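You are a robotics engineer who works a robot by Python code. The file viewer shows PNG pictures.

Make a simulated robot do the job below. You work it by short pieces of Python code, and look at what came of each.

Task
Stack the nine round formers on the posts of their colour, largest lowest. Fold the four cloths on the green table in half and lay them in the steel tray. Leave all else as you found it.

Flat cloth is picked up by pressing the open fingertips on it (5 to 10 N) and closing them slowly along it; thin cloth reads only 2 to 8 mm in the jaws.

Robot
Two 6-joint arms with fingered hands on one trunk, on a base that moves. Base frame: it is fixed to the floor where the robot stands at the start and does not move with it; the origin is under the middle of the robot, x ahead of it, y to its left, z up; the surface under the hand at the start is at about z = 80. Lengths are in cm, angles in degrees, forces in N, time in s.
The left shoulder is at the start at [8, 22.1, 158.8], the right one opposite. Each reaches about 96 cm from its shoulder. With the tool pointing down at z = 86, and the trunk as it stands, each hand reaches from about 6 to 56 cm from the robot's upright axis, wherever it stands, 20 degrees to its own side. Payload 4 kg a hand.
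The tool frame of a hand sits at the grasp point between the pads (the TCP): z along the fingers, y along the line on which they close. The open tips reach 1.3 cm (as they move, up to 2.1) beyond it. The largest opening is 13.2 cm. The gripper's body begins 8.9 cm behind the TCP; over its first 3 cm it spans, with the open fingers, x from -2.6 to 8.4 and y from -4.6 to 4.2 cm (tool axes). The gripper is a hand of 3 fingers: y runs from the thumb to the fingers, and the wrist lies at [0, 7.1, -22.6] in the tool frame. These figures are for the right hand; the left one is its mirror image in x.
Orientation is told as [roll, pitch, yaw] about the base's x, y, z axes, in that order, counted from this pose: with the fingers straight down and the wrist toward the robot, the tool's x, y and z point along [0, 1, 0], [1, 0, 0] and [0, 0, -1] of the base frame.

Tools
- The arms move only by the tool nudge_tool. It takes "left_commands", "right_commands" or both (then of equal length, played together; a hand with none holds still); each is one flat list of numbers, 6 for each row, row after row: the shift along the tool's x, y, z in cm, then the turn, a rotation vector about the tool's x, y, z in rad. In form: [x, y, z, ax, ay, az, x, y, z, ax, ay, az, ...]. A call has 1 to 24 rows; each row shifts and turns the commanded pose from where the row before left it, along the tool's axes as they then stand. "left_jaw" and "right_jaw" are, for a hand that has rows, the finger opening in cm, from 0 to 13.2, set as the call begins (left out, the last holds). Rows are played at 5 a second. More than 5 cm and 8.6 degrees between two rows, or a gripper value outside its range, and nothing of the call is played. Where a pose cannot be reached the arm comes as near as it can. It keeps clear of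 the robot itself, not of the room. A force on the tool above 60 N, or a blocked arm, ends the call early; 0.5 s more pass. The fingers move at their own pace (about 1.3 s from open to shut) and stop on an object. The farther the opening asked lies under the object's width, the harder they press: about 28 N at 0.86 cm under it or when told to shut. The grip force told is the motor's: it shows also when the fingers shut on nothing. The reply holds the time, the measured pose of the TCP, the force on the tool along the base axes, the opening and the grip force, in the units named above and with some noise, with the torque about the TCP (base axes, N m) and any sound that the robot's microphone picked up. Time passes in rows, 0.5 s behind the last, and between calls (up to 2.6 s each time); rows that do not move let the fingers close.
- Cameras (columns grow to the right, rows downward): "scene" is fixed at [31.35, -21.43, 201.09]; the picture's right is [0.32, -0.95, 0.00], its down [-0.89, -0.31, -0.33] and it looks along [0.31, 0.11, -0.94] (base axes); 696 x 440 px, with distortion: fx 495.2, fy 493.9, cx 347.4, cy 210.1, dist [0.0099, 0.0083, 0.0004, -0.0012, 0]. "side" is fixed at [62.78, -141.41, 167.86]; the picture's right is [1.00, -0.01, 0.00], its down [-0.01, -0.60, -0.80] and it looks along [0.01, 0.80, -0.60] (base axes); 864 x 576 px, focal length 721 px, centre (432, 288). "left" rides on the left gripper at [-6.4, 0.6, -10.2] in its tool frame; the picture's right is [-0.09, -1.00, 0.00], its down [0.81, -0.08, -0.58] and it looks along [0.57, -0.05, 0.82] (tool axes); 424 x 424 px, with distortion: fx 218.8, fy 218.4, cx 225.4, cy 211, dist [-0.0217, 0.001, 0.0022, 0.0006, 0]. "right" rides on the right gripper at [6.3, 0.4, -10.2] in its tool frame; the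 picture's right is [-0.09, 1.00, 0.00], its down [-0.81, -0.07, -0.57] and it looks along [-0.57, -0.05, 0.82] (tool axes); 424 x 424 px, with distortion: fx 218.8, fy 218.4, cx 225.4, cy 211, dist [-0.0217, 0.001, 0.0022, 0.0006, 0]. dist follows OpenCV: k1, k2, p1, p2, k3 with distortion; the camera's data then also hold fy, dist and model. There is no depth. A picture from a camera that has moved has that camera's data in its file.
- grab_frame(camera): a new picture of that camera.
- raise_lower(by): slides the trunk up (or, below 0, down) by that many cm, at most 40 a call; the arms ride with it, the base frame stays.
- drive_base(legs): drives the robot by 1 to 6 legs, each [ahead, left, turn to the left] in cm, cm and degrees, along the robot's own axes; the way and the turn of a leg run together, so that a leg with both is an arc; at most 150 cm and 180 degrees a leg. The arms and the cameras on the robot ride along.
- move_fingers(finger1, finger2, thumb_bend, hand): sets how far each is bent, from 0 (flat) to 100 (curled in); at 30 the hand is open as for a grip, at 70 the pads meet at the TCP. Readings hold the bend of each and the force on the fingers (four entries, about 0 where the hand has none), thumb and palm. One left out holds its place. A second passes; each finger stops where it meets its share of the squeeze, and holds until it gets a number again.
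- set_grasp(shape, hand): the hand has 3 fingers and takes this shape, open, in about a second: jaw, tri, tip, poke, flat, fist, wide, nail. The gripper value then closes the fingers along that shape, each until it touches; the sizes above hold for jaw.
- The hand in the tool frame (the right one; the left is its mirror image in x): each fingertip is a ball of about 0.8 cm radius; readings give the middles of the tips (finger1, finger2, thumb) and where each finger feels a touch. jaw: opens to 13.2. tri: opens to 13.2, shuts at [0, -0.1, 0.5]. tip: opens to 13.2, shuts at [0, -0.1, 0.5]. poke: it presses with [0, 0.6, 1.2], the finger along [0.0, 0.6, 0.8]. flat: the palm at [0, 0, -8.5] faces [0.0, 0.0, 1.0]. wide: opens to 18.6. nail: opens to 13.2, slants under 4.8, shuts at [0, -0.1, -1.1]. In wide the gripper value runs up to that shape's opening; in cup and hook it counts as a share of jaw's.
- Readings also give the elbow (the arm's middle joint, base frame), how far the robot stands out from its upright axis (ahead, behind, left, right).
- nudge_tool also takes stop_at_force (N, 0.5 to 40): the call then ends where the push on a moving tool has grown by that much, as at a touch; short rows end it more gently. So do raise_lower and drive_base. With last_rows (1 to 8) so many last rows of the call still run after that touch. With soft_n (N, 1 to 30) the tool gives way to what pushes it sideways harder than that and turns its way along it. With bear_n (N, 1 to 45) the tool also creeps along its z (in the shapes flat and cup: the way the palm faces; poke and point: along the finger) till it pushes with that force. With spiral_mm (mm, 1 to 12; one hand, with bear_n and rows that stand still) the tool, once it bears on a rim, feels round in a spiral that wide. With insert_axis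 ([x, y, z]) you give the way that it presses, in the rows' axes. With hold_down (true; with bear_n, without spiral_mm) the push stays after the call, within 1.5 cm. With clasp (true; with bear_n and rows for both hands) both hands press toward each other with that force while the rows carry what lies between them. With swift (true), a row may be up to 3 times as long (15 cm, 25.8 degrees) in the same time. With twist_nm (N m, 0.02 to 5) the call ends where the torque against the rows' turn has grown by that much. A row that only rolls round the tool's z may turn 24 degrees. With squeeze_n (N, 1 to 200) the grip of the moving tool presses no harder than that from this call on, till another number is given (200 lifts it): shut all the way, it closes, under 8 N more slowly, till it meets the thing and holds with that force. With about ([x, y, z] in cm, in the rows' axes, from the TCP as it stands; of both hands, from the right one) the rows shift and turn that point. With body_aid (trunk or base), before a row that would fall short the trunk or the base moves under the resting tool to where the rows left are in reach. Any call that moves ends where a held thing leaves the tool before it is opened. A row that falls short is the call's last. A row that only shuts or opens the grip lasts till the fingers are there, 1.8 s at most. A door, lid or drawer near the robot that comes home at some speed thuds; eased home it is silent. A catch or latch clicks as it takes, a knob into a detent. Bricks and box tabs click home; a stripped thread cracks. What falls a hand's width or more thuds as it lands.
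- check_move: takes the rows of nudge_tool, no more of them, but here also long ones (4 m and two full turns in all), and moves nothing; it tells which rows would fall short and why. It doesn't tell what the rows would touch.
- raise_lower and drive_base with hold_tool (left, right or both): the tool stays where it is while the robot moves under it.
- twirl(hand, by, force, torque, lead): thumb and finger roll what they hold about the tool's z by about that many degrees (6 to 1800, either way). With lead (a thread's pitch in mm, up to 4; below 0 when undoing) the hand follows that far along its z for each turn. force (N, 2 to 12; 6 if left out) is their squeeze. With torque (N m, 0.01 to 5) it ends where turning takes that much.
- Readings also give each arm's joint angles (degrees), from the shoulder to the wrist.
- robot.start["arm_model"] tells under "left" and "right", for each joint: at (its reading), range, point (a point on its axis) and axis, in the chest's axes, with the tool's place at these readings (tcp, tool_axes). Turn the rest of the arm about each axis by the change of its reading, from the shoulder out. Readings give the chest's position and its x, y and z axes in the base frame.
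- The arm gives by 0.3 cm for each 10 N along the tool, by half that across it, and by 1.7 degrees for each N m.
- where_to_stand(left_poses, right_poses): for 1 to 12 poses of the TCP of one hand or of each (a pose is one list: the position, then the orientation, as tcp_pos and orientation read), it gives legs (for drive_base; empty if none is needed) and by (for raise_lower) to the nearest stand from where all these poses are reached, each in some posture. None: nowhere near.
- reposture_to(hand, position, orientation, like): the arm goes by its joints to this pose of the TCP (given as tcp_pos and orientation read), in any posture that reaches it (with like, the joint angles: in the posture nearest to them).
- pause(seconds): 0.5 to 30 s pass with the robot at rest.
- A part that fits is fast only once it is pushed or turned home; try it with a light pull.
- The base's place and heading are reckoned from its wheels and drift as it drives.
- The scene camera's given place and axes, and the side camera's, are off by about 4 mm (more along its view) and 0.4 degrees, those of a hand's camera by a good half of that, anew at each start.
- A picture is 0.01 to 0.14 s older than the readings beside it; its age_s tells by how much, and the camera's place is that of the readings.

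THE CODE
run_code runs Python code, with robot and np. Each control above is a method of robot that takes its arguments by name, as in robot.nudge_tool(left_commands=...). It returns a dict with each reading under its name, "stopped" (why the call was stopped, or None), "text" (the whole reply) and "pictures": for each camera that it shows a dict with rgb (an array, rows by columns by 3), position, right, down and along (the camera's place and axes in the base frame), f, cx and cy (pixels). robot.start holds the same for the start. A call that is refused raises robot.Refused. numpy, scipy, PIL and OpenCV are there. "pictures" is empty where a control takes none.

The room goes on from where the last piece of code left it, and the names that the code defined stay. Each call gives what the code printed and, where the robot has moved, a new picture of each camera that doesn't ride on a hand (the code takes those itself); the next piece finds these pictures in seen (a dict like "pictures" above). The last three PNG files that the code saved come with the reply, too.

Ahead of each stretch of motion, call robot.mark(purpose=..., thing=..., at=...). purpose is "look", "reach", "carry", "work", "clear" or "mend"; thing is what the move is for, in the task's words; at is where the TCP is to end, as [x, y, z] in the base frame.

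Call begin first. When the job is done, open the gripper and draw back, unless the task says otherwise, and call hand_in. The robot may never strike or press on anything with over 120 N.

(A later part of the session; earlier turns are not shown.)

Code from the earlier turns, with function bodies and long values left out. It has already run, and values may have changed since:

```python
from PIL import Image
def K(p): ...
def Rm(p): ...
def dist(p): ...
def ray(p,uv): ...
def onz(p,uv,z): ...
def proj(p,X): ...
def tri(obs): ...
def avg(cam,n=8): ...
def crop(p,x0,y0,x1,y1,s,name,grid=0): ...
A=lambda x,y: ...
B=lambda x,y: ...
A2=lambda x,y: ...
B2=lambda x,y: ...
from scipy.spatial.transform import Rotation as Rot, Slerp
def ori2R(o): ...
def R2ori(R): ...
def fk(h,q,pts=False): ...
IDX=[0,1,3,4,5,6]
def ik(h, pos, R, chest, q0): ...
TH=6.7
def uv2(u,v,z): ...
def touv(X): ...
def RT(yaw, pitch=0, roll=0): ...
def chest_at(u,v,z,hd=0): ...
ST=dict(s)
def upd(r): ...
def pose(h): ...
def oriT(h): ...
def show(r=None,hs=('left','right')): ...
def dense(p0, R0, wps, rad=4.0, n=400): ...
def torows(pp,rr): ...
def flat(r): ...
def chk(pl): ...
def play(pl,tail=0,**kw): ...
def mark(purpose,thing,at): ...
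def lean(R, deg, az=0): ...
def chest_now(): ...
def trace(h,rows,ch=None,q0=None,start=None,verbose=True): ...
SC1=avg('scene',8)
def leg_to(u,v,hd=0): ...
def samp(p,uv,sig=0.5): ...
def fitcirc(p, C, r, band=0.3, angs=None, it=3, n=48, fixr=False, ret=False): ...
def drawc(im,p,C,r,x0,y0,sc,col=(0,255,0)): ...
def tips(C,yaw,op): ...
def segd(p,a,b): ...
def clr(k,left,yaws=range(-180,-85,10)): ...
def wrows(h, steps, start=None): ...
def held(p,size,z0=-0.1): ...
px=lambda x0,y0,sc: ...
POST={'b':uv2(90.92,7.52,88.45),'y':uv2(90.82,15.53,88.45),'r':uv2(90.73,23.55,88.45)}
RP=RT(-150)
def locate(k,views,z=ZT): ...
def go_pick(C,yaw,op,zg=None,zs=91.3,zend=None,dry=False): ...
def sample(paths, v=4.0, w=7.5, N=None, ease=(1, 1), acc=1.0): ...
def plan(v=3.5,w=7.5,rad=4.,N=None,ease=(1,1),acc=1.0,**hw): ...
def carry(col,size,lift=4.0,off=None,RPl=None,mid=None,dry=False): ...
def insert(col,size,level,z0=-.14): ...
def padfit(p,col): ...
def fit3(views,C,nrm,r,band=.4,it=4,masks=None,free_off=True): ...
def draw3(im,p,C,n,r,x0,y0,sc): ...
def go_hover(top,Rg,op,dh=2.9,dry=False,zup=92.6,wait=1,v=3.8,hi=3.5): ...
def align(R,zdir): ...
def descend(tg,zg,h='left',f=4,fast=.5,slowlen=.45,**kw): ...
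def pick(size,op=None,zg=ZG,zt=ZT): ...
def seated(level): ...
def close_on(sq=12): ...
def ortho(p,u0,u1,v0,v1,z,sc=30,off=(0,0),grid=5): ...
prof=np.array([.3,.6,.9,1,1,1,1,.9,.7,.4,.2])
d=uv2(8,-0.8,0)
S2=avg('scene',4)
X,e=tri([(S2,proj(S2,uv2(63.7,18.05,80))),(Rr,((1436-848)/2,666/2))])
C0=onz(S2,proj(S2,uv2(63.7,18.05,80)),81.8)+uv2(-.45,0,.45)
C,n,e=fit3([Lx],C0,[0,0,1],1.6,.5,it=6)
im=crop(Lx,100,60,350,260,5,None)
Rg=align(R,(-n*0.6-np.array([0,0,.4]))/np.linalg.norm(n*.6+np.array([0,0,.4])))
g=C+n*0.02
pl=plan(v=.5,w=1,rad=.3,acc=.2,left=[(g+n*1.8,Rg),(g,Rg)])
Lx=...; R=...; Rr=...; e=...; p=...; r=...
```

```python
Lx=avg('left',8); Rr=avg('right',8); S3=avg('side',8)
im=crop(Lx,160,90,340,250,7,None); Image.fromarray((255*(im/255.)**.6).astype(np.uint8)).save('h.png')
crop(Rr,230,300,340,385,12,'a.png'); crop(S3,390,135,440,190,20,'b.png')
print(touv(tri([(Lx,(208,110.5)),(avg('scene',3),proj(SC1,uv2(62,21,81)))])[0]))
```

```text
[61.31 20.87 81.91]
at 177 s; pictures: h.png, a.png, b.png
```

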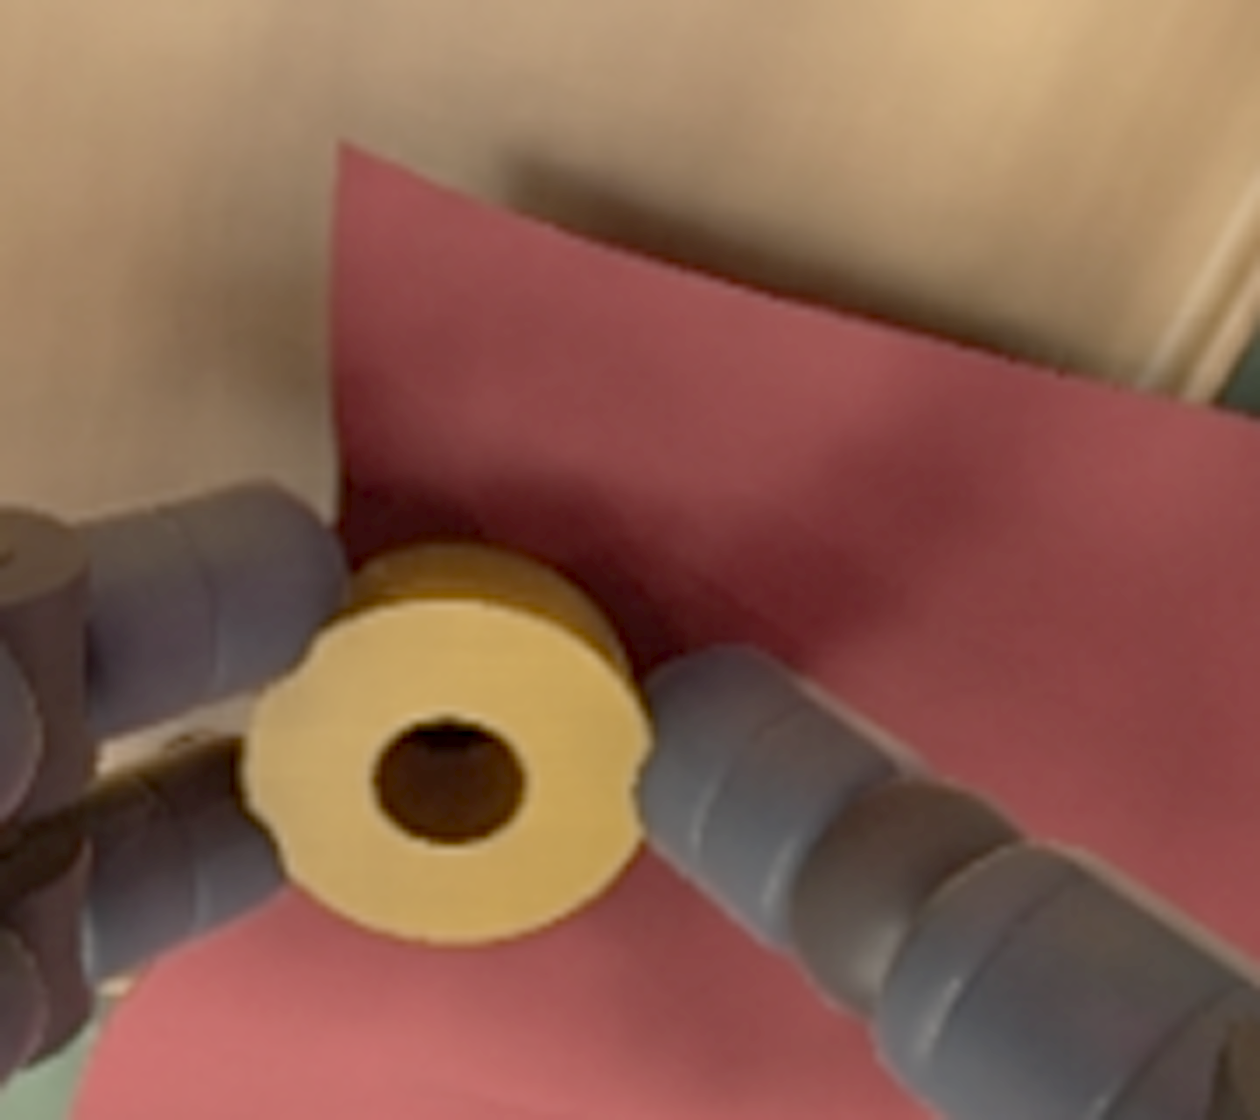

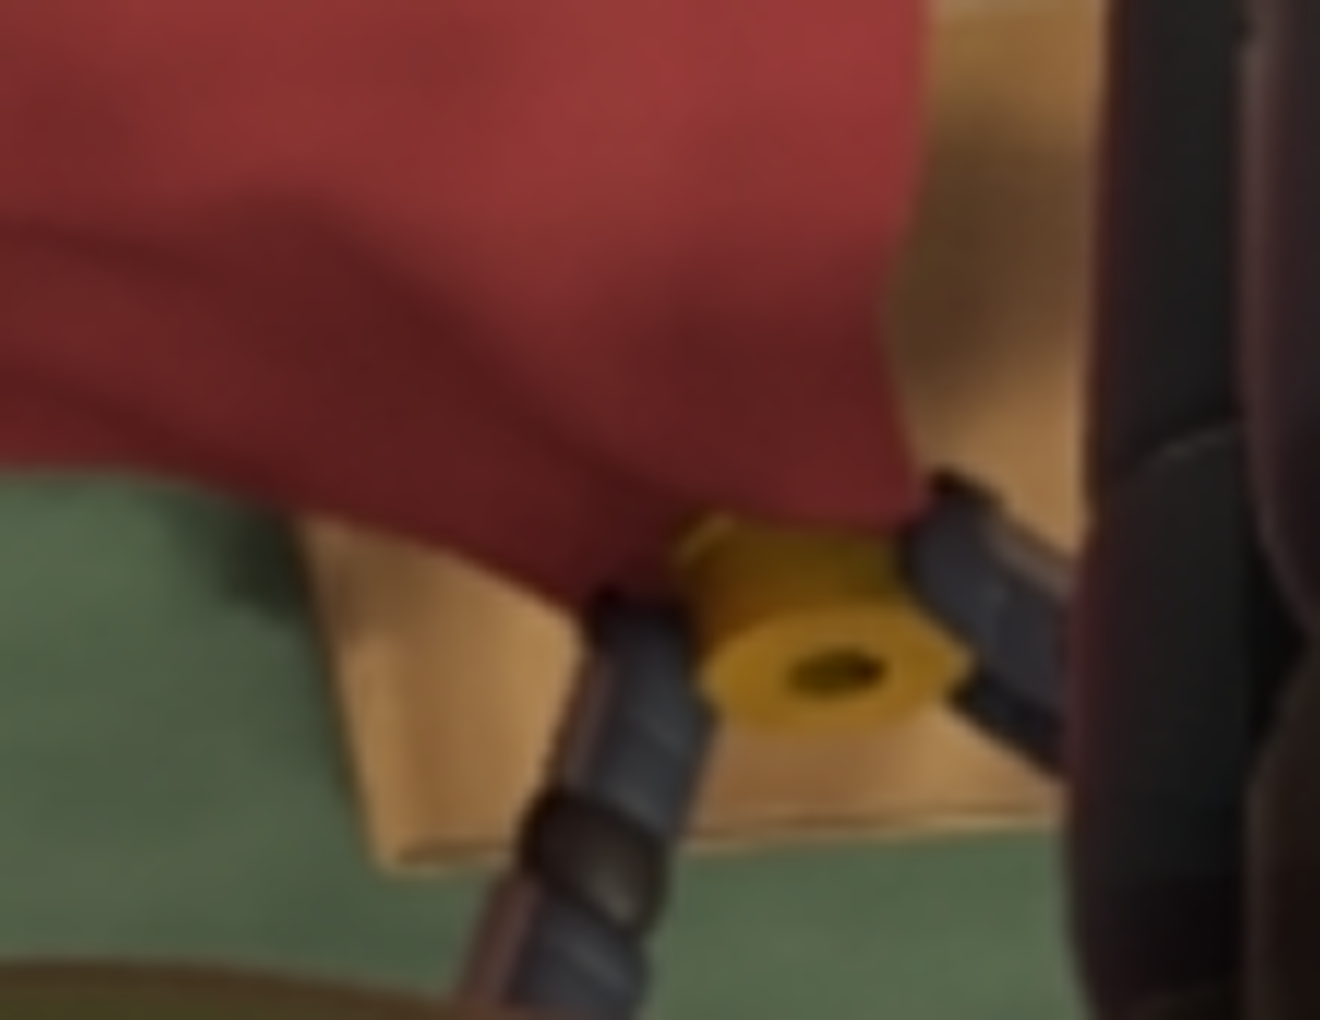

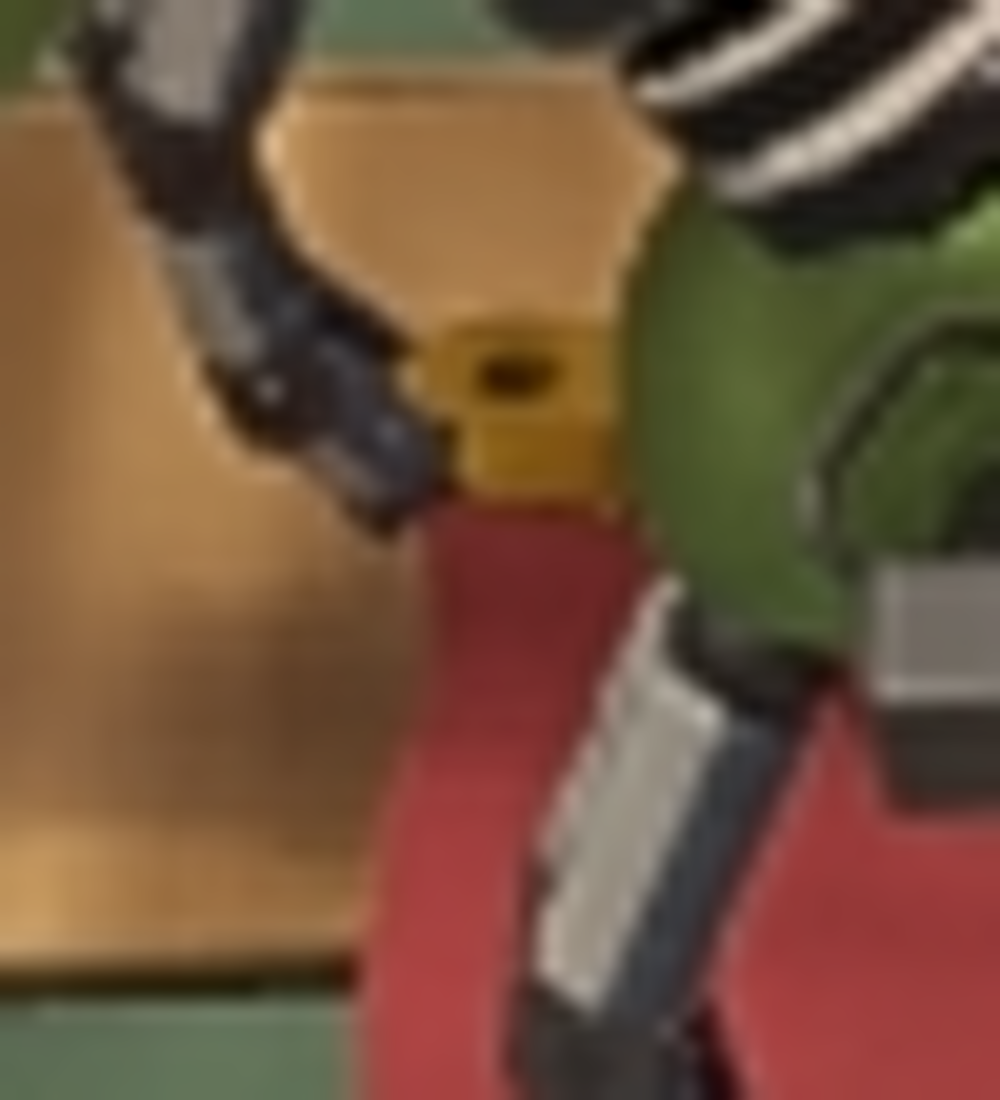

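```python
pL,RL=pose('left'); mark('mend','red cloth',uv2(62.8,2,81.5))
pl=plan(v=2.5,w=4,left=[(pL,lean(RT(-166),14,az=-90))],right=[(uv2(63.2,-1,85.5),RT(174)),(uv2(62.8,2,82.8),RT(175))])
rr=chk(pl)
if 'every row' in rr['text']:
    r=play(pl); show(r)
    r=play({'right':np.zeros((4,6))},bear_n=7,hold_down=True); show(r,['right'])
    if ST['right_tcp_pos'][2]<81.7:
        mark('mend','small yellow former',pose('left')[0]+uv2(0,2.8,2.6))
        r=play({'left':wrows('left',[uv2(0,.35,.33)]*8)},stop_at_force=5); show(r)
Lx=avg('left',4); Rr=avg('right',4)
Image.fromarray(np.hstack([crop(Lx,0,0,424,424,2,None),crop(Rr,0,0,424,424,2,None)])).save('h.png')
```

```text
10 rows: every row is in reach
left fingertips at the last pose, as now bent (base frame): [[58.1, 25.0, 84.6], [58.7, 22.7, 85.2], [62.1, 25.2, 84.8]]
right fingertips at the last pose, as now bent (base frame): [[59.9, 8.1, 82.3], [59.8, 10.5, 82.3], [64.5, 9.4, 82.4]]
t=179.5 left uv [62.65 17.46 85.33] ori [  13.4   -3.4 -166.4] F [-0.1, 0.3, 0.3] w 2.42 grip 8.3 ff [3.8, 4.9, 0.0, 0.0, 8.5, 0.0] tips [[-1.15, 1.85, 0.53], [1.23, 2.05, 0.5], [-0.01, -1.95, 0.41]] q [-5.9, -4.2, 0.0, 122.0, -1.6, -79.2, -156.0]
t=179.5 right uv [62.76  2.03 82.85] ori [ -0.1  -0.2 174.9] F [-0.6, -0.9, -0.4] w 3.07 grip 0.1 ff [0.0, 0.0, 0.1, 0.0, 0.1, 0.1] tips [[1.27, 2.22, 0.46], [-1.26, 2.23, 0.49], [0.0, -2.33, 0.37]] q [-34.2, 4.2, 0.0, 108.7, -24.5, -81.0, -143.3]
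t=180.7 right uv [62.74  2.06 81.67] ori [ -0.1  -0.2 174.9] F [-0.3, 0.0, -0.3] w 3.07 grip 0.1 ff [0.1, 0.0, 0.0, 0.1, 0.0, 0.0] tips [[1.27, 2.22, 0.46], [-1.26, 2.23, 0.49], [0.0, -2.33, 0.37]] q [-34.2, 3.8, 0.0, 107.2, -24.6, -79.3, -142.4]
t=182.9 left uv [62.62 20.22 87.98] ori [  13.4   -3.3 -166.4] F [0.1, -0.1, -0.4] w 2.42 grip 9.4 ff [3.9, 5.4, 0.0, 0.1, 8.8, 0.0] tips [[-1.15, 1.85, 0.53], [1.23, 2.05, 0.5], [-0.01, -1.95, 0.41]] q [-1.1, -2.7, 0.0, 125.2, 1.4, -83.9, -160.2]
t=182.9 right uv [62.77  2.02 81.51] ori [ -0.2  -0.3 174.9] F [-1.4, -1.8, 6.9] w 2.96 grip 0.1 ff [0.1, 0.0, 0.1, 0.0, 0.1, 0.0] tips [[1.27, 2.22, 0.46], [-1.26, 2.23, 0.49], [0.0, -2.33, 0.37]] q [-34.0, 3.8, 0.0, 106.9, -24.3, -79.0, -142.5]
at 183 s; pictures: scene, side, h.png
```

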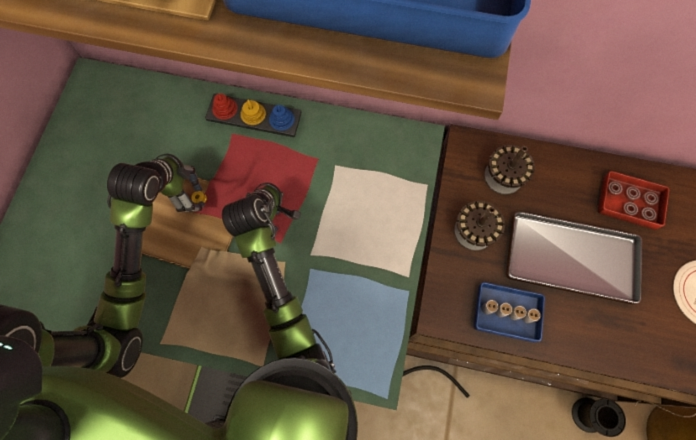

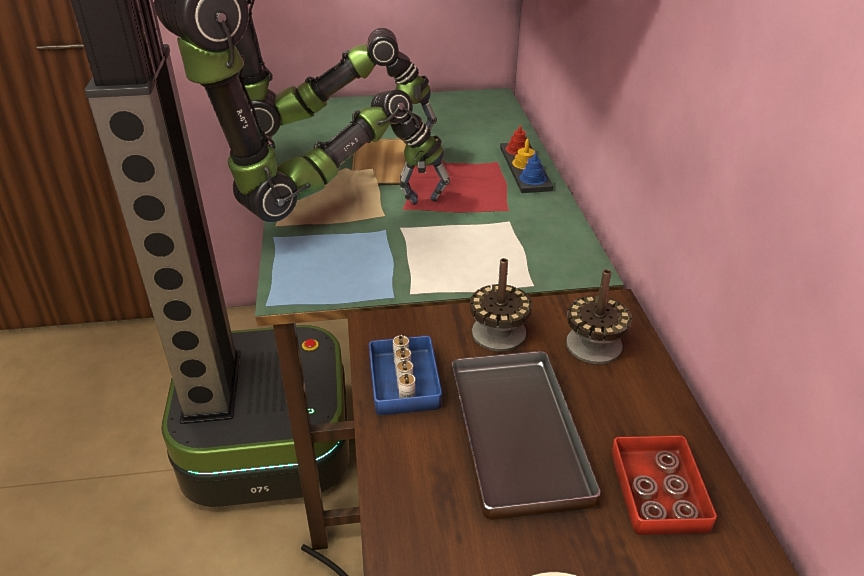

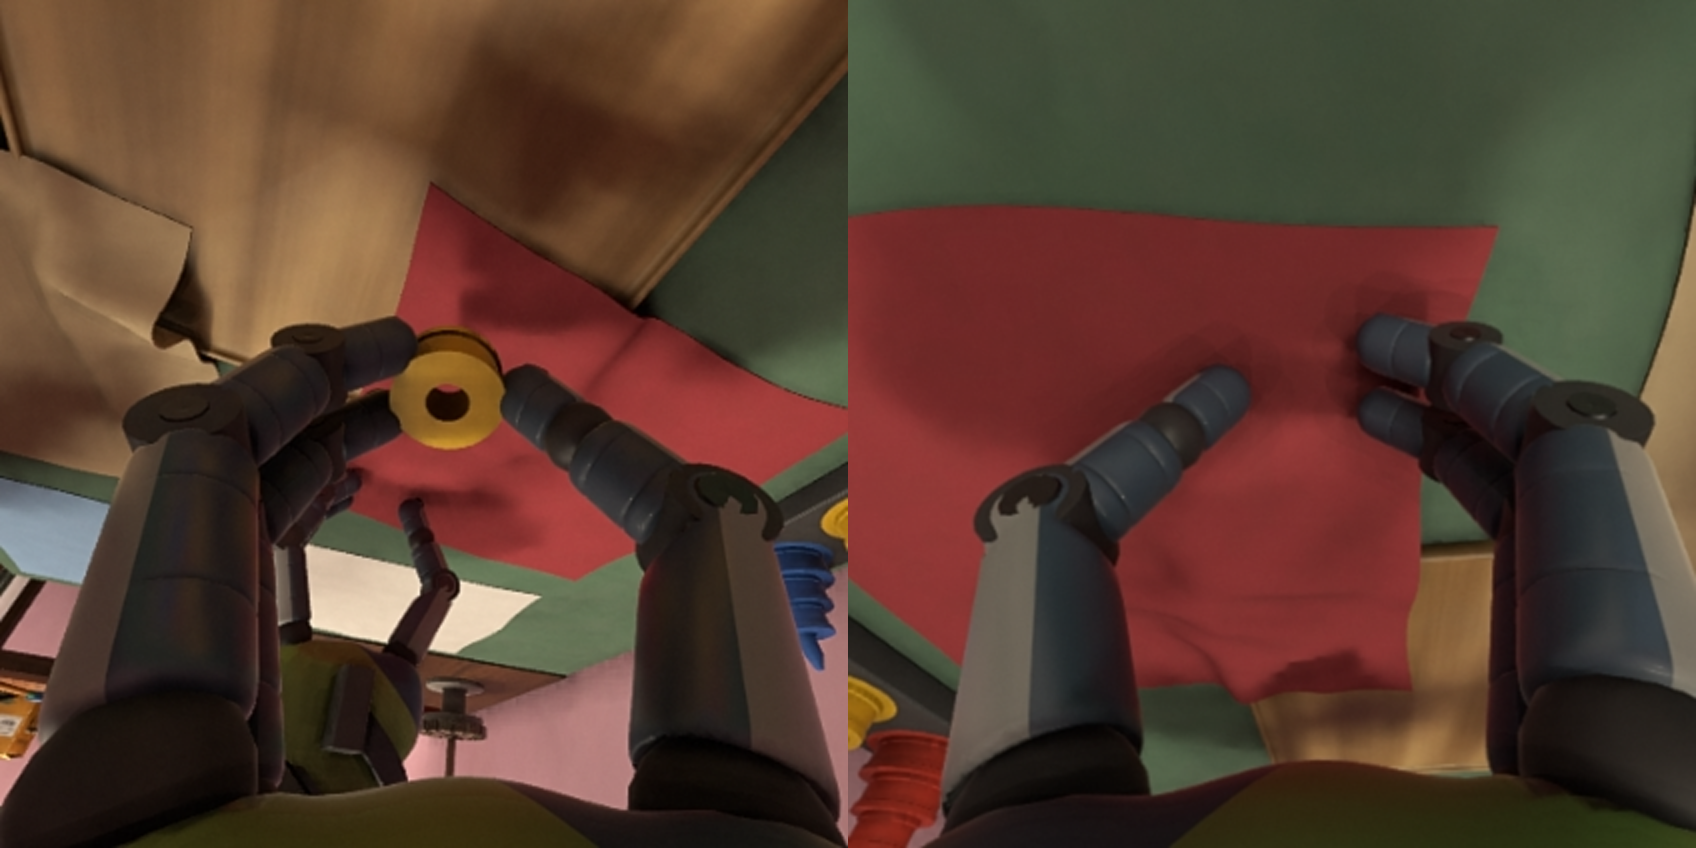

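```python
pL,RL=pose('left'); pR,RR=pose('right')
tg=POST['y']-RP@np.array([.08,.02,0]); hov=np.array([tg[0],tg[1],90.7])
mark('carry','small yellow former',[tg[0],tg[1],86.4])
pl=plan(v=3,left=[(uv2(68,20,92.2),None,4),(uv2(82,17.5,92.6),RP,5),(hov+[0,0,1.4],RP,1.2),(hov,RP)],right=[(pR+[0,0,3],RR,2.5),(uv2(69.5,-2,88),RT(172))])
for h in pl: trace(h,pl[h])
rr=chk(pl)
if 'every row' in rr['text']:
    r=play(pl,right_jaw=4.5); show(r)
    Lx=avg('left',4); p,R=pose('left'); C2,n2,e=fit3([Lx],p,[0,0,1],1.6,.3); print(R.T@(C2-p),R.T@n2,e)
    r=insert('y','S',2,-.03)
    La=avg('left',3); crop(La,100,80,350,300,4,'a.png',20)
```

```text
left min [ -11.   -1.   58.  -26.  -90. -160.] max [  -1.   45.  124.    1.  -73. -138.] end [ -11.   45.   58.  -26.  -73. -138.] maxstep 8.0 err 0.0
right min [ -34.    4.  106.  -24.  -85. -151.] max [ -25.   13.  109.  -21.  -79. -143.] end [ -25.   13.  106.  -21.  -85. -151.] maxstep 1.0 err 0.0
14 rows: every row is in reach
left fingertips at the last pose, as now bent (base frame): [[86.2, 25.9, 90.1], [87.5, 23.8, 90.1], [90.0, 27.3, 90.2]]
right fingertips at the last pose, as now bent (base frame): [[66.9, 5.0, 87.3], [67.0, 7.4, 87.3], [71.7, 6.1, 87.4]]
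t=186.3 left uv [90.88 15.5  90.57] ori [  -0.1    0.2 -150. ] F [-0.2, -0.1, -0.5] w 2.29 grip 8.7 ff [4.0, 5.0, 0.1, 0.1, 8.0, 0.0] tips [[-1.15, 1.85, 0.53], [1.2, 2.13, 0.56], [-0.01, -1.95, 0.41]] q [-11.8, 44.0, 0.0, 60.5, -26.5, -73.7, -138.2]
t=186.3 right uv [69.48 -1.99 87.75] ori [  0.1   0.  172.4] F [-0.4, 0.5, -1.1] w 4.52 grip 0.0 ff [0.1, 0.0, 0.0, 0.0, 0.0, 0.0] tips [[1.17, 3.04, 0.48], [-1.2, 3.05, 0.5], [-0.01, -3.2, 0.45]] q [-25.4, 12.3, 0.0, 107.1, -21.0, -84.6, -151.2]
[0.18 0.01 0.08] [ 0.01  0.04 -1.  ] 0.013157703409869548
held [ 0.12 -0.01 -0.03] 1.576 [ 0.1   0.02 -0.03] 0.011
scaled [ 0.22 -0.01  0.13]
corr [-0.19  0.17  0.  ]
t=188.9 left uv [90.71 15.7  86.65] ori [   0.     0.2 -150.1] F [0.4, -0.8, 0.9] w 2.29 grip 8.0 ff [3.7, 5.5, 0.0, 0.0, 8.1, 0.1] tips [[-1.15, 1.85, 0.53], [1.2, 2.13, 0.56], [-0.01, -1.95, 0.41]] q [-11.6, 42.8, 0.0, 56.1, -27.2, -68.6, -135.7]
aim z 86.58
at 189 s; pictures: scene, side, a.png
```

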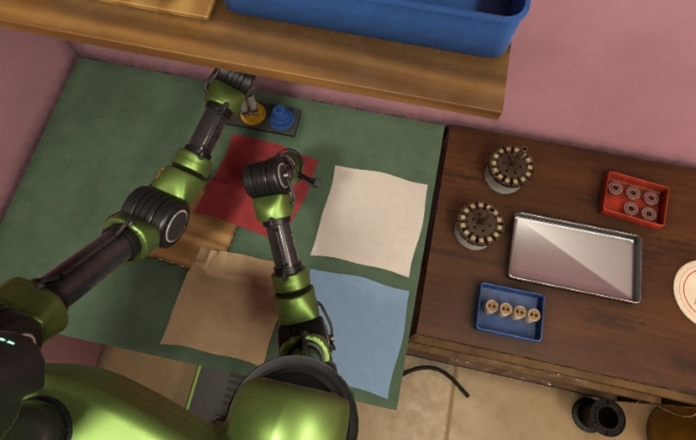

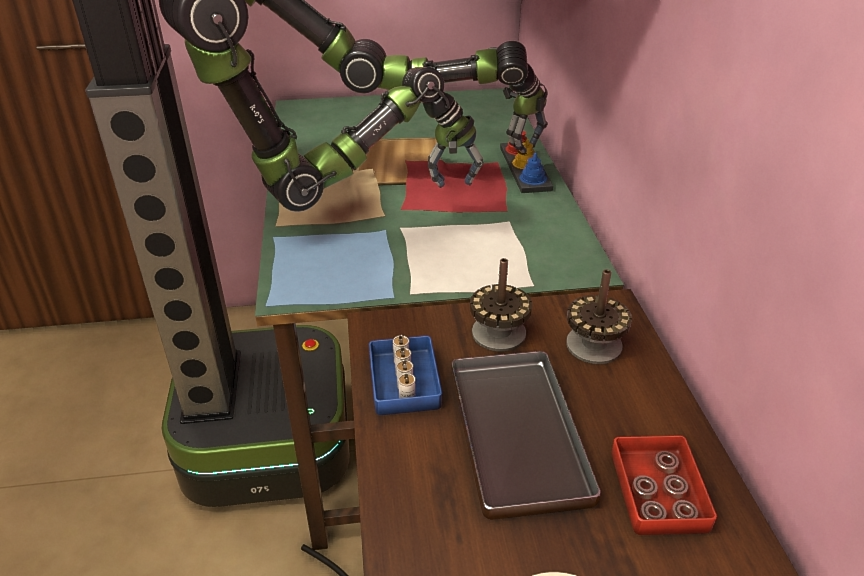

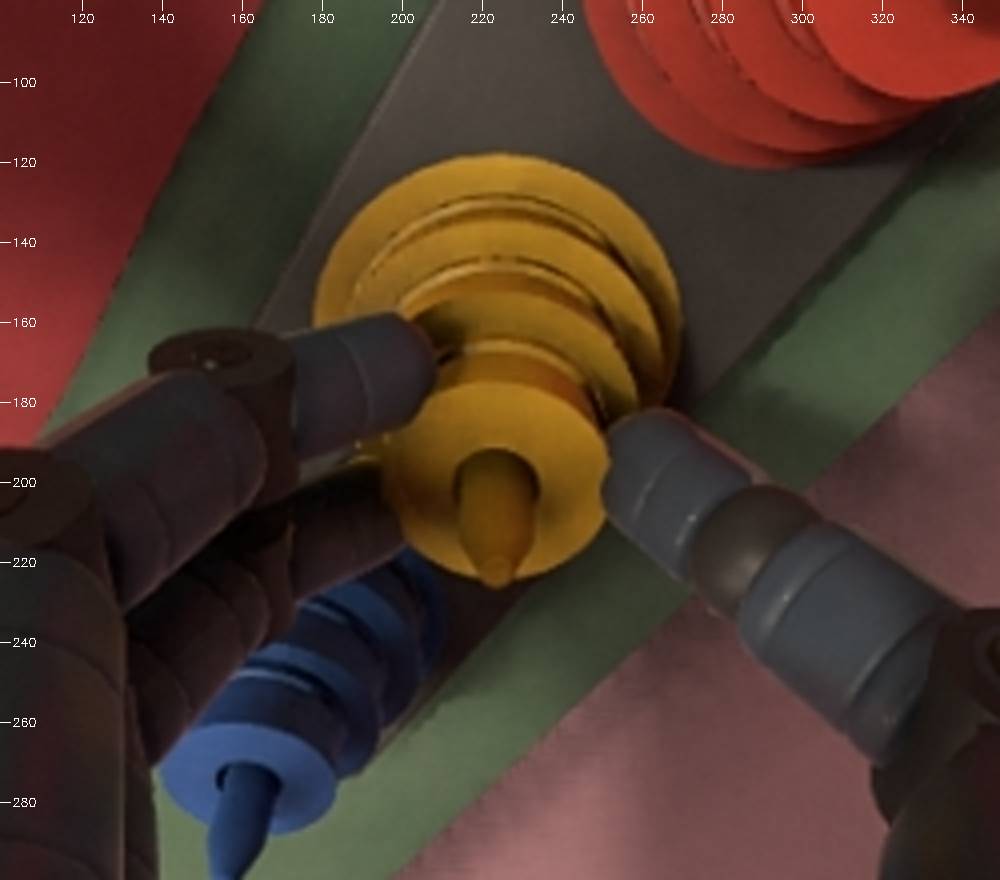

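```python
S2=avg('scene',8); Rr=avg('right',5); S3=avg('side',6)
Image.fromarray(np.hstack([ortho(S2,52,90,-10,28,80,sc=22),ortho(Rr,52,90,-10,28,80.3,sc=22)])).save('a.png')
Image.fromarray(ortho(S3,52,90,-10,28,80,sc=22)).save('b.png')
```

```text
at 189 s; pictures: a.png, b.png
```

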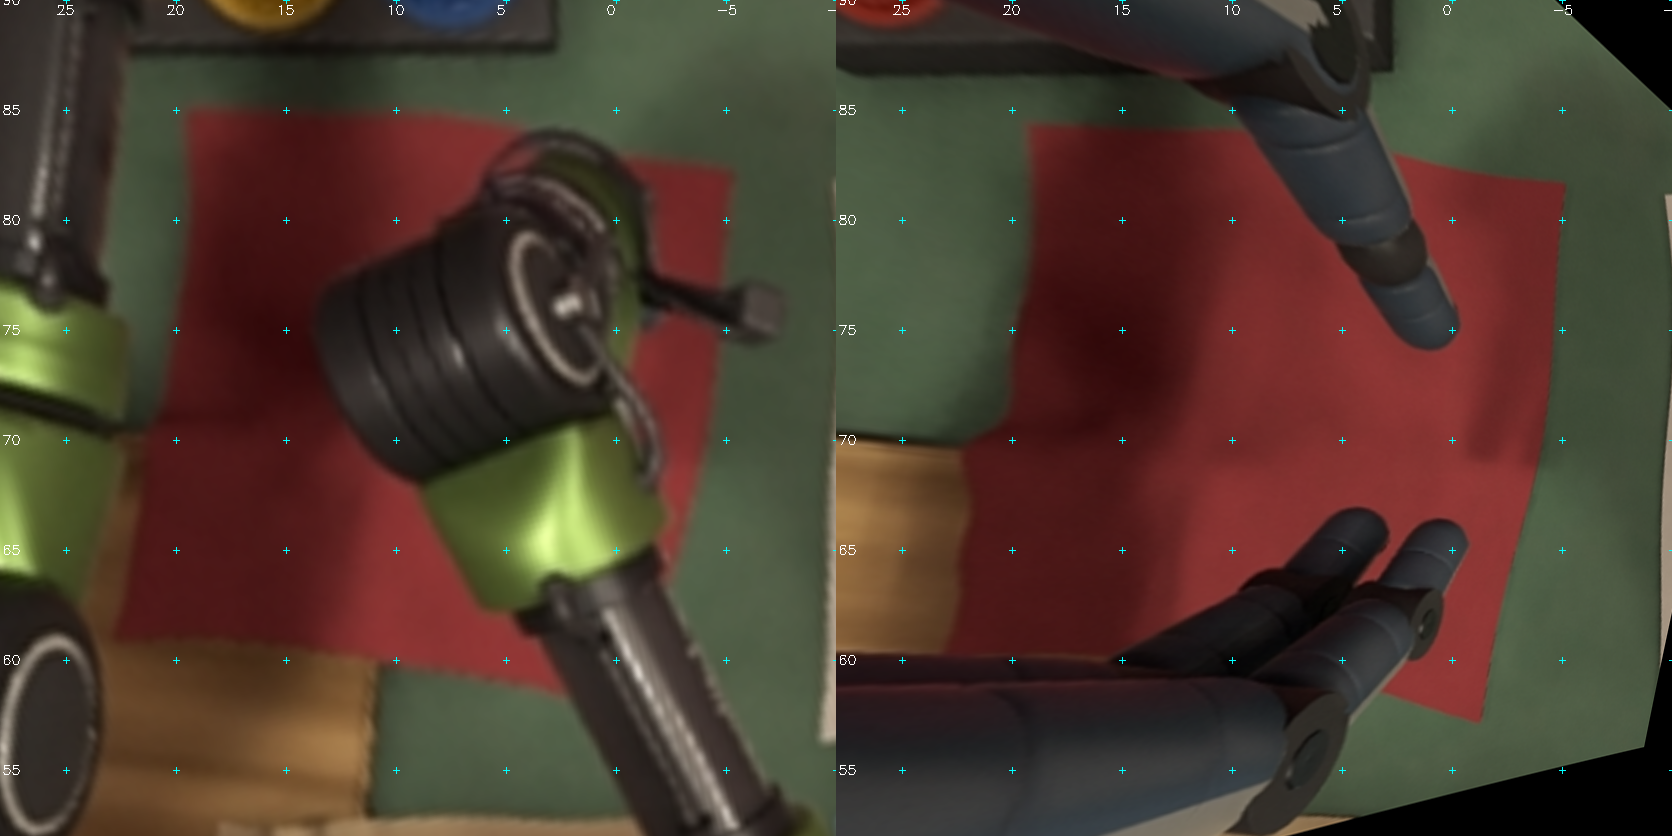

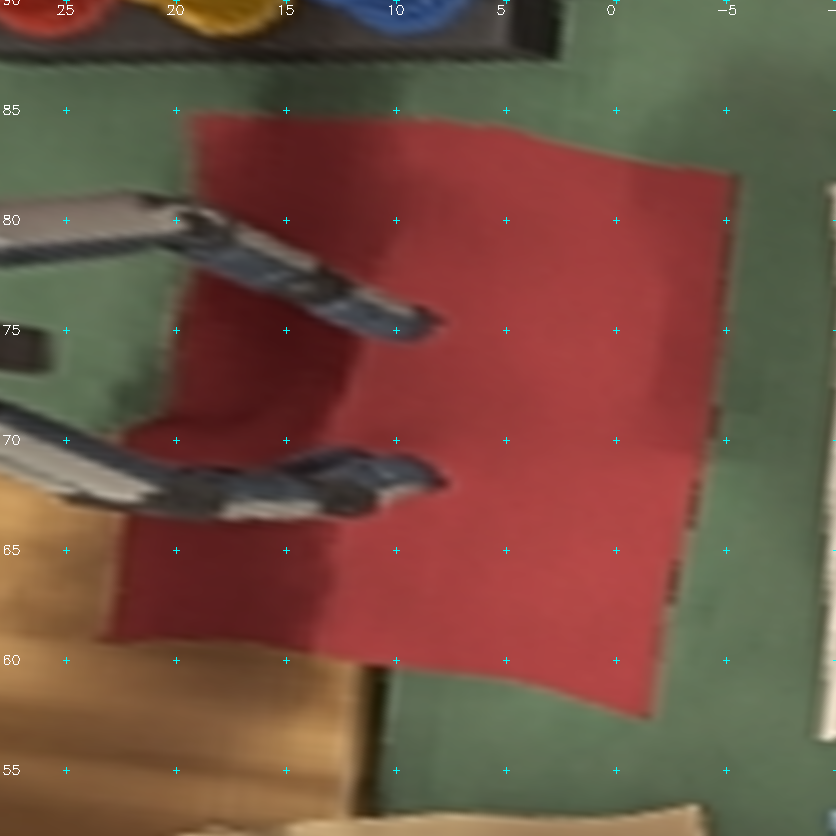

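```python
Image.fromarray(np.hstack([ortho(S2,22,58,-10,26,80,sc=22),ortho(S3,22,58,-10,26,80,sc=22)])).save('a.png')
Image.fromarray(ortho(SC1,22,88,-40,-4,80,sc=18)).save('b.png')
Image.fromarray(ortho(S2,22,88,-40,-4,80,sc=18)).save('h.png')
qL=[-10,0,0,110,-10,-70,-160]
for nm,bv,P,ln in [('tan',7,(40.4,7.7,81.4),0),('tan up',7,(44,7.7,101),0),('tan up lean',7,(46,7.7,101),20),('white',-22,(68.8,-22,81.4),0),('red',-2,(71,-2,81.4),0),('tray far',-73,(79,-73,94),30),('tray near',-73,(64,-73,84),30)]:
    ch=chest_at(-3,bv,132.8)
    print(nm,[(lambda x:(x[0][IDX].round().tolist(),round(x[1],2)))(ik(h,uv2(P[0],P[1]+sg*8,P[2]),lean(RT(-sg*178),ln),ch,qL)) for h,sg in(('left',1),('right',-1))])
```

```text
tan [([-26.0, -9.0, 120.0, -18.0, -75.0, -153.0], np.float64(0.0)), ([-28.0, -8.0, 119.0, -19.0, -76.0, -151.0], np.float64(0.0))]
tan up [([-23.0, 13.0, 133.0, -17.0, -108.0, -165.0], np.float64(0.0)), ([-25.0, 14.0, 132.0, -18.0, -108.0, -164.0], np.float64(0.0))]
tan up lean [([-27.0, 2.0, 138.0, -25.0, -85.0, -162.0], np.float64(0.0)), ([-29.0, 3.0, 137.0, -27.0, -85.0, -160.0], np.float64(0.0))]
white [([-14.0, 34.0, 63.0, -12.0, -58.0, -161.0], np.float64(0.0)), ([-14.0, 34.0, 63.0, -12.0, -58.0, -161.0], np.float64(0.0))]
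red [([-14.0, 38.0, 55.0, -12.0, -55.0, -161.0], np.float64(0.0)), ([-14.0, 38.0, 55.0, -12.0, -55.0, -161.0], np.float64(0.0))]
tray far [([-14.0, 35.0, 71.0, -24.0, -39.0, -155.0], np.float64(0.0)), ([-14.0, 35.0, 71.0, -23.0, -39.0, -155.0], np.float64(0.0))]
tray near [([-19.0, 9.0, 93.0, -32.0, -38.0, -145.0], np.float64(0.0)), ([-19.0, 9.0, 93.0, -32.0, -38.0, -145.0], np.float64(0.0))]
at 189 s; pictures: a.png, b.png, h.png
```

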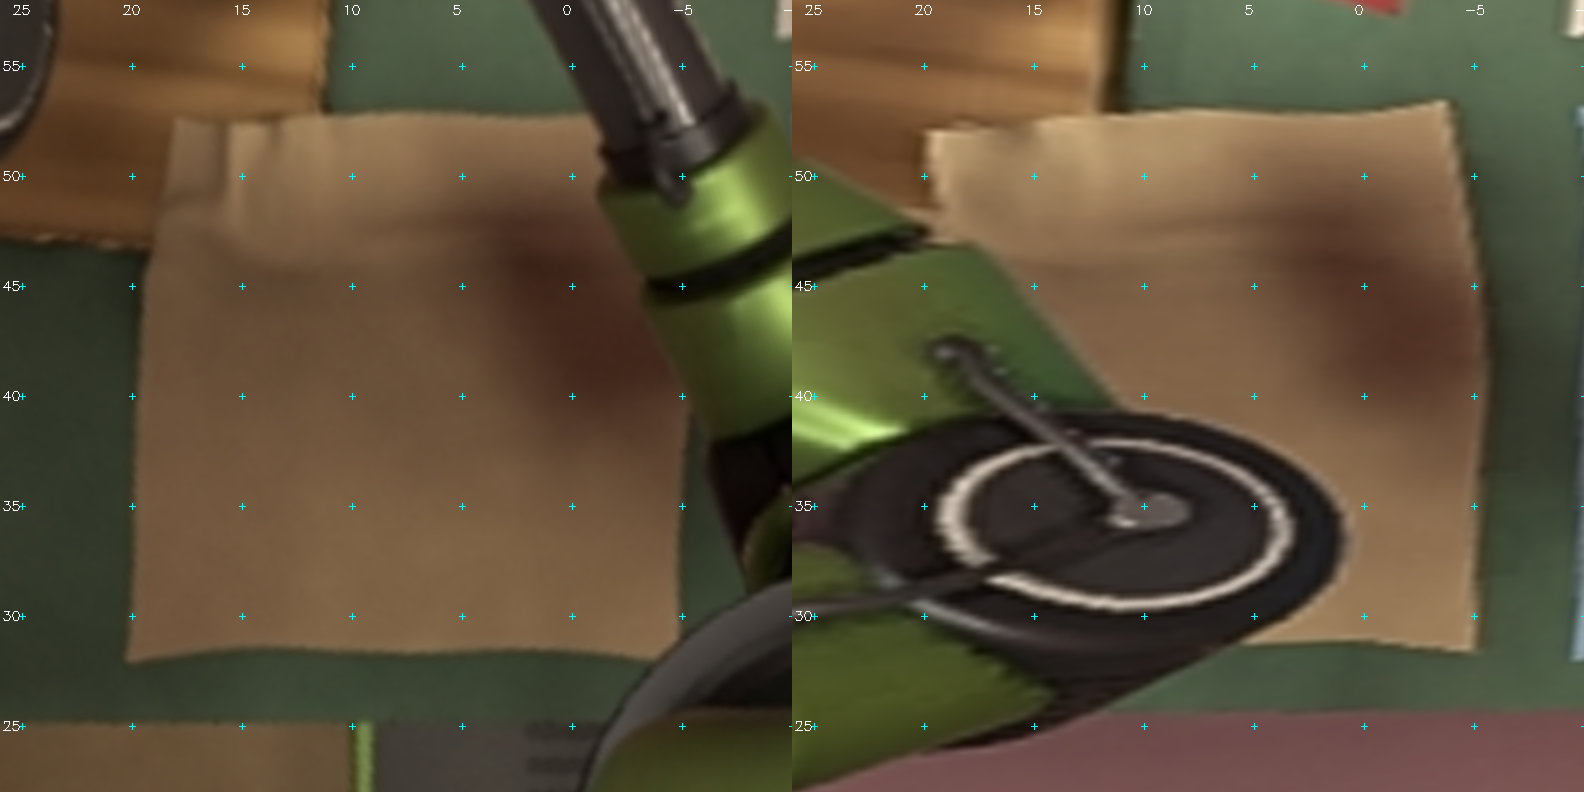

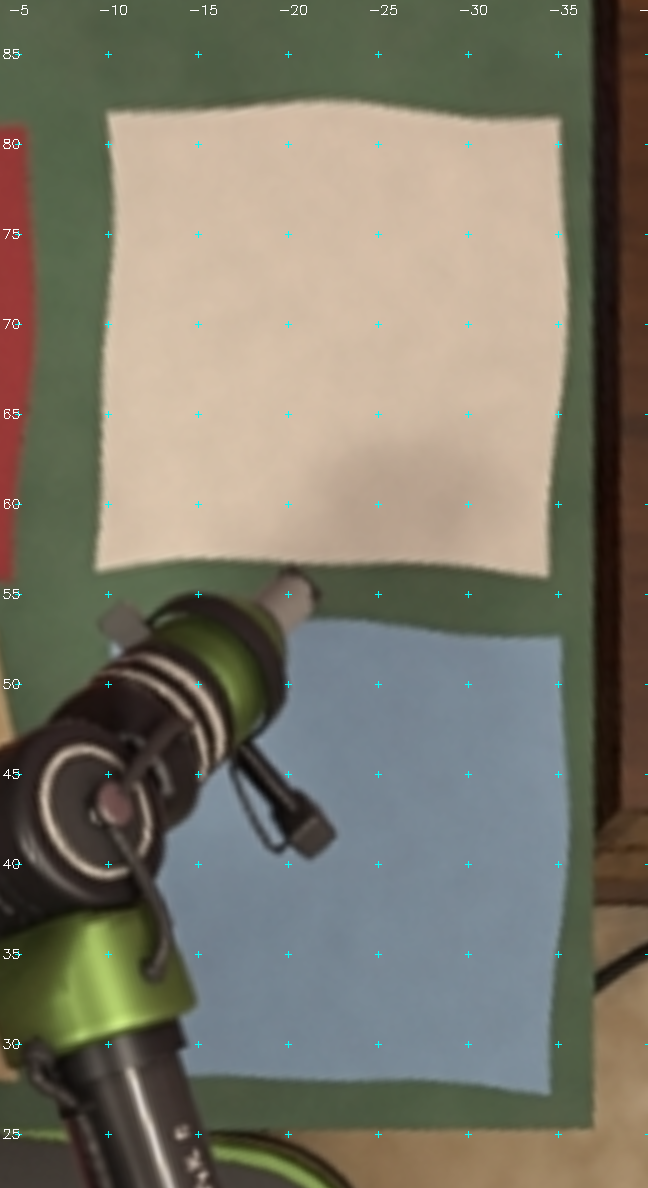

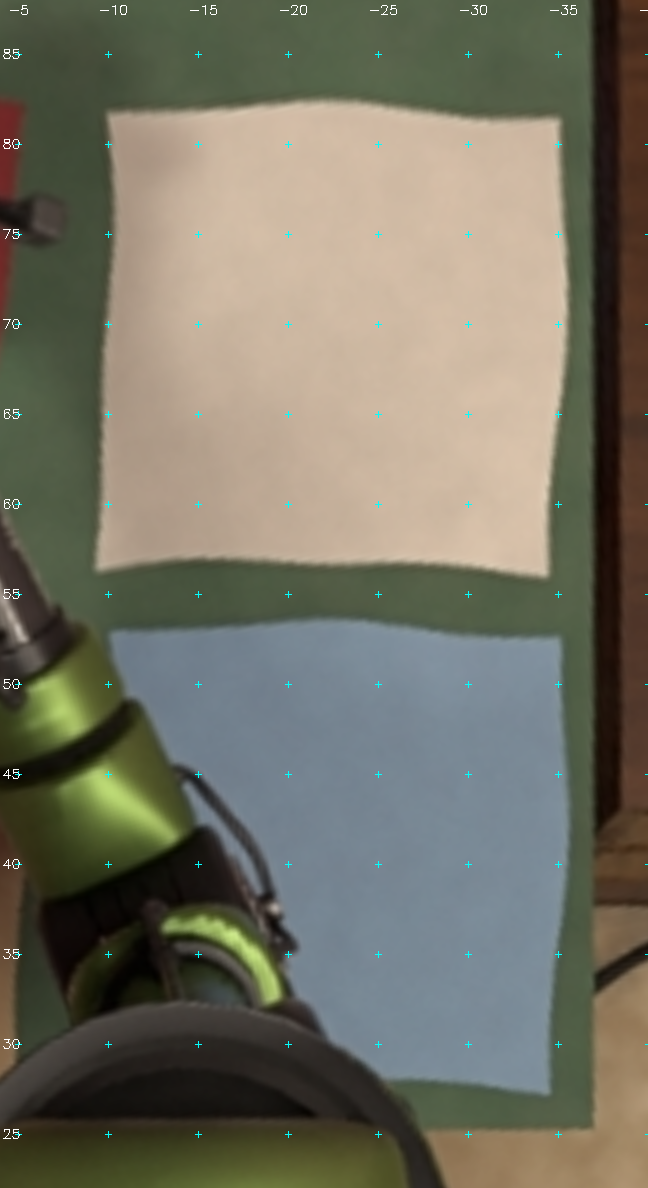

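```python
def ride_inv(P,R,u,v):
    # pose to take now so that after driving to (u,v) the tool is at (P,R)
    x,y,h=ST['robot x, y, heading']; A=Rot.from_euler('z',h-TH,degrees=True).as_matrix()
    return np.array([x,y,0])+A@(np.array(P)-uv2(u,v,0)), A@R
RLc,RRc=RT(-180),RT(180)
pL,RL=pose('left'); pR,RR=pose('right')
gl,Rl=ride_inv(uv2(40.5,15.3,86),RLc,-3,7); gr,Rr_=ride_inv(uv2(40.5,-.7,86),RRc,-3,7); print(touv(gl),touv(gr))
mark('reach','tan cloth',uv2(40.5,15.3,81.5))
pl=plan(v=3.5,left=[(np.array([pL[0],pL[1],92.6]),RL,2.2),(uv2(75,14,90),RT(-168),8),(gl,Rl)],right=[(pR+uv2(-.3,-.2,0),RR,0),(gr,Rr_)])
pl={h:np.vstack([np.zeros((1,6)),x]) for h,x in pl.items()}
for h in pl: trace(h,pl[h])
rr=chk(pl)
if 'every row' in rr['text']:
    r=play(pl,left_jaw=4.5); show(r)
    lg=leg_to(-3,7); print(lg)
    r=upd(robot.drive_base(legs=[lg])); show(r); print(touv([*ST['robot x, y, heading'][:2],0]),ST['robot x, y, heading'],ST['stands out'])
    Lx=avg('left',4); Rr=avg('right',4); S3=avg('side',5)
    Image.fromarray(np.hstack([ortho(Lx,22,58,-10,26,80.25,sc=22),ortho(Rr,22,58,-10,26,80.25,sc=22)])).save('h.png')
    crop(S3,480,110,570,200,10,'a.png')
```

```text
[57.79 11.06 86.  ] [57.99 -4.94 86.  ]
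left min [ -26.   -7.   55.  -27.  -85. -159.] max [ -11.   44.  126.  -16.  -68. -136.] end [ -26.   -7.  126.  -16.  -82. -157.] maxstep 8.0 err 0.0
right min [ -28.   -6.  106.  -21.  -85. -156.] max [ -25.   13.  125.  -18.  -83. -151.] end [ -28.   -6.  125.  -18.  -83. -156.] maxstep 2.0 err 0.0
18 rows: every row is in reach
left fingertips at the last pose, as now bent (base frame): [[54.1, 18.7, 85.6], [54.2, 16.3, 85.5], [58.1, 18.0, 85.7]]
right fingertips at the last pose, as now bent (base frame): [[55.3, 0.4, 85.5], [55.0, 2.8, 85.5], [61.4, 2.4, 85.6]]
t=193.8 left uv [57.75 11.08 86.07] ori [   0.    -0.1 -179.2] F [0.6, 0.3, -0.7] w 4.47 grip 0.1 ff [0.0, 0.0, 0.1, 0.0, 0.0, 0.1] tips [[-1.21, 3.12, 0.5], [1.23, 3.06, 0.45], [0.02, -3.04, 0.41]] q [-26.0, -6.9, 0.0, 126.5, -16.7, -82.9, -157.1]
t=193.8 right uv [58.01 -4.87 85.94] ori [   0.1    0.2 -179.7] F [0.3, 0.2, -0.8] w 4.52 grip 0.1 ff [0.0, 0.0, 0.0, 0.1, 0.0, 0.0] tips [[1.17, 3.04, 0.48], [-1.2, 3.05, 0.5], [-0.01, -3.2, 0.45]] q [-28.1, -6.2, 0.0, 125.4, -18.1, -82.9, -155.4]
[-17.37, 4.88, -0.7]
t=195.8 left uv [40.46 15.13 86.13] ori [  0.   -0.1 180. ] F [0.2, 0.4, -0.9] w 4.47 grip 0.1 ff [0.1, 0.0, 0.0, 0.1, 0.0, 0.1] tips [[-1.21, 3.12, 0.5], [1.23, 3.06, 0.45], [0.02, -3.04, 0.41]] q [-26.0, -6.9, 0.0, 126.5, -16.7, -83.0, -157.1]
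t=195.8 right uv [40.43 -0.79 86.02] ori [  0.1   0.3 179.4] F [0.4, 0.1, -0.9] w 4.52 grip 0.0 ff [0.0, 0.0, 0.0, 0.1, 0.0, 0.0] tips [[1.17, 3.04, 0.48], [-1.2, 3.05, 0.5], [-0.01, -3.2, 0.45]] q [-28.1, -6.2, 0.0, 125.5, -18.1, -83.0, -155.4]
[-2.21  6.68  0.  ] [-2.97, 6.38, 6.2] [50.0, 29.0, 32.0, 32.0]
at 196 s; pictures: scene, side, h.png, a.png
```

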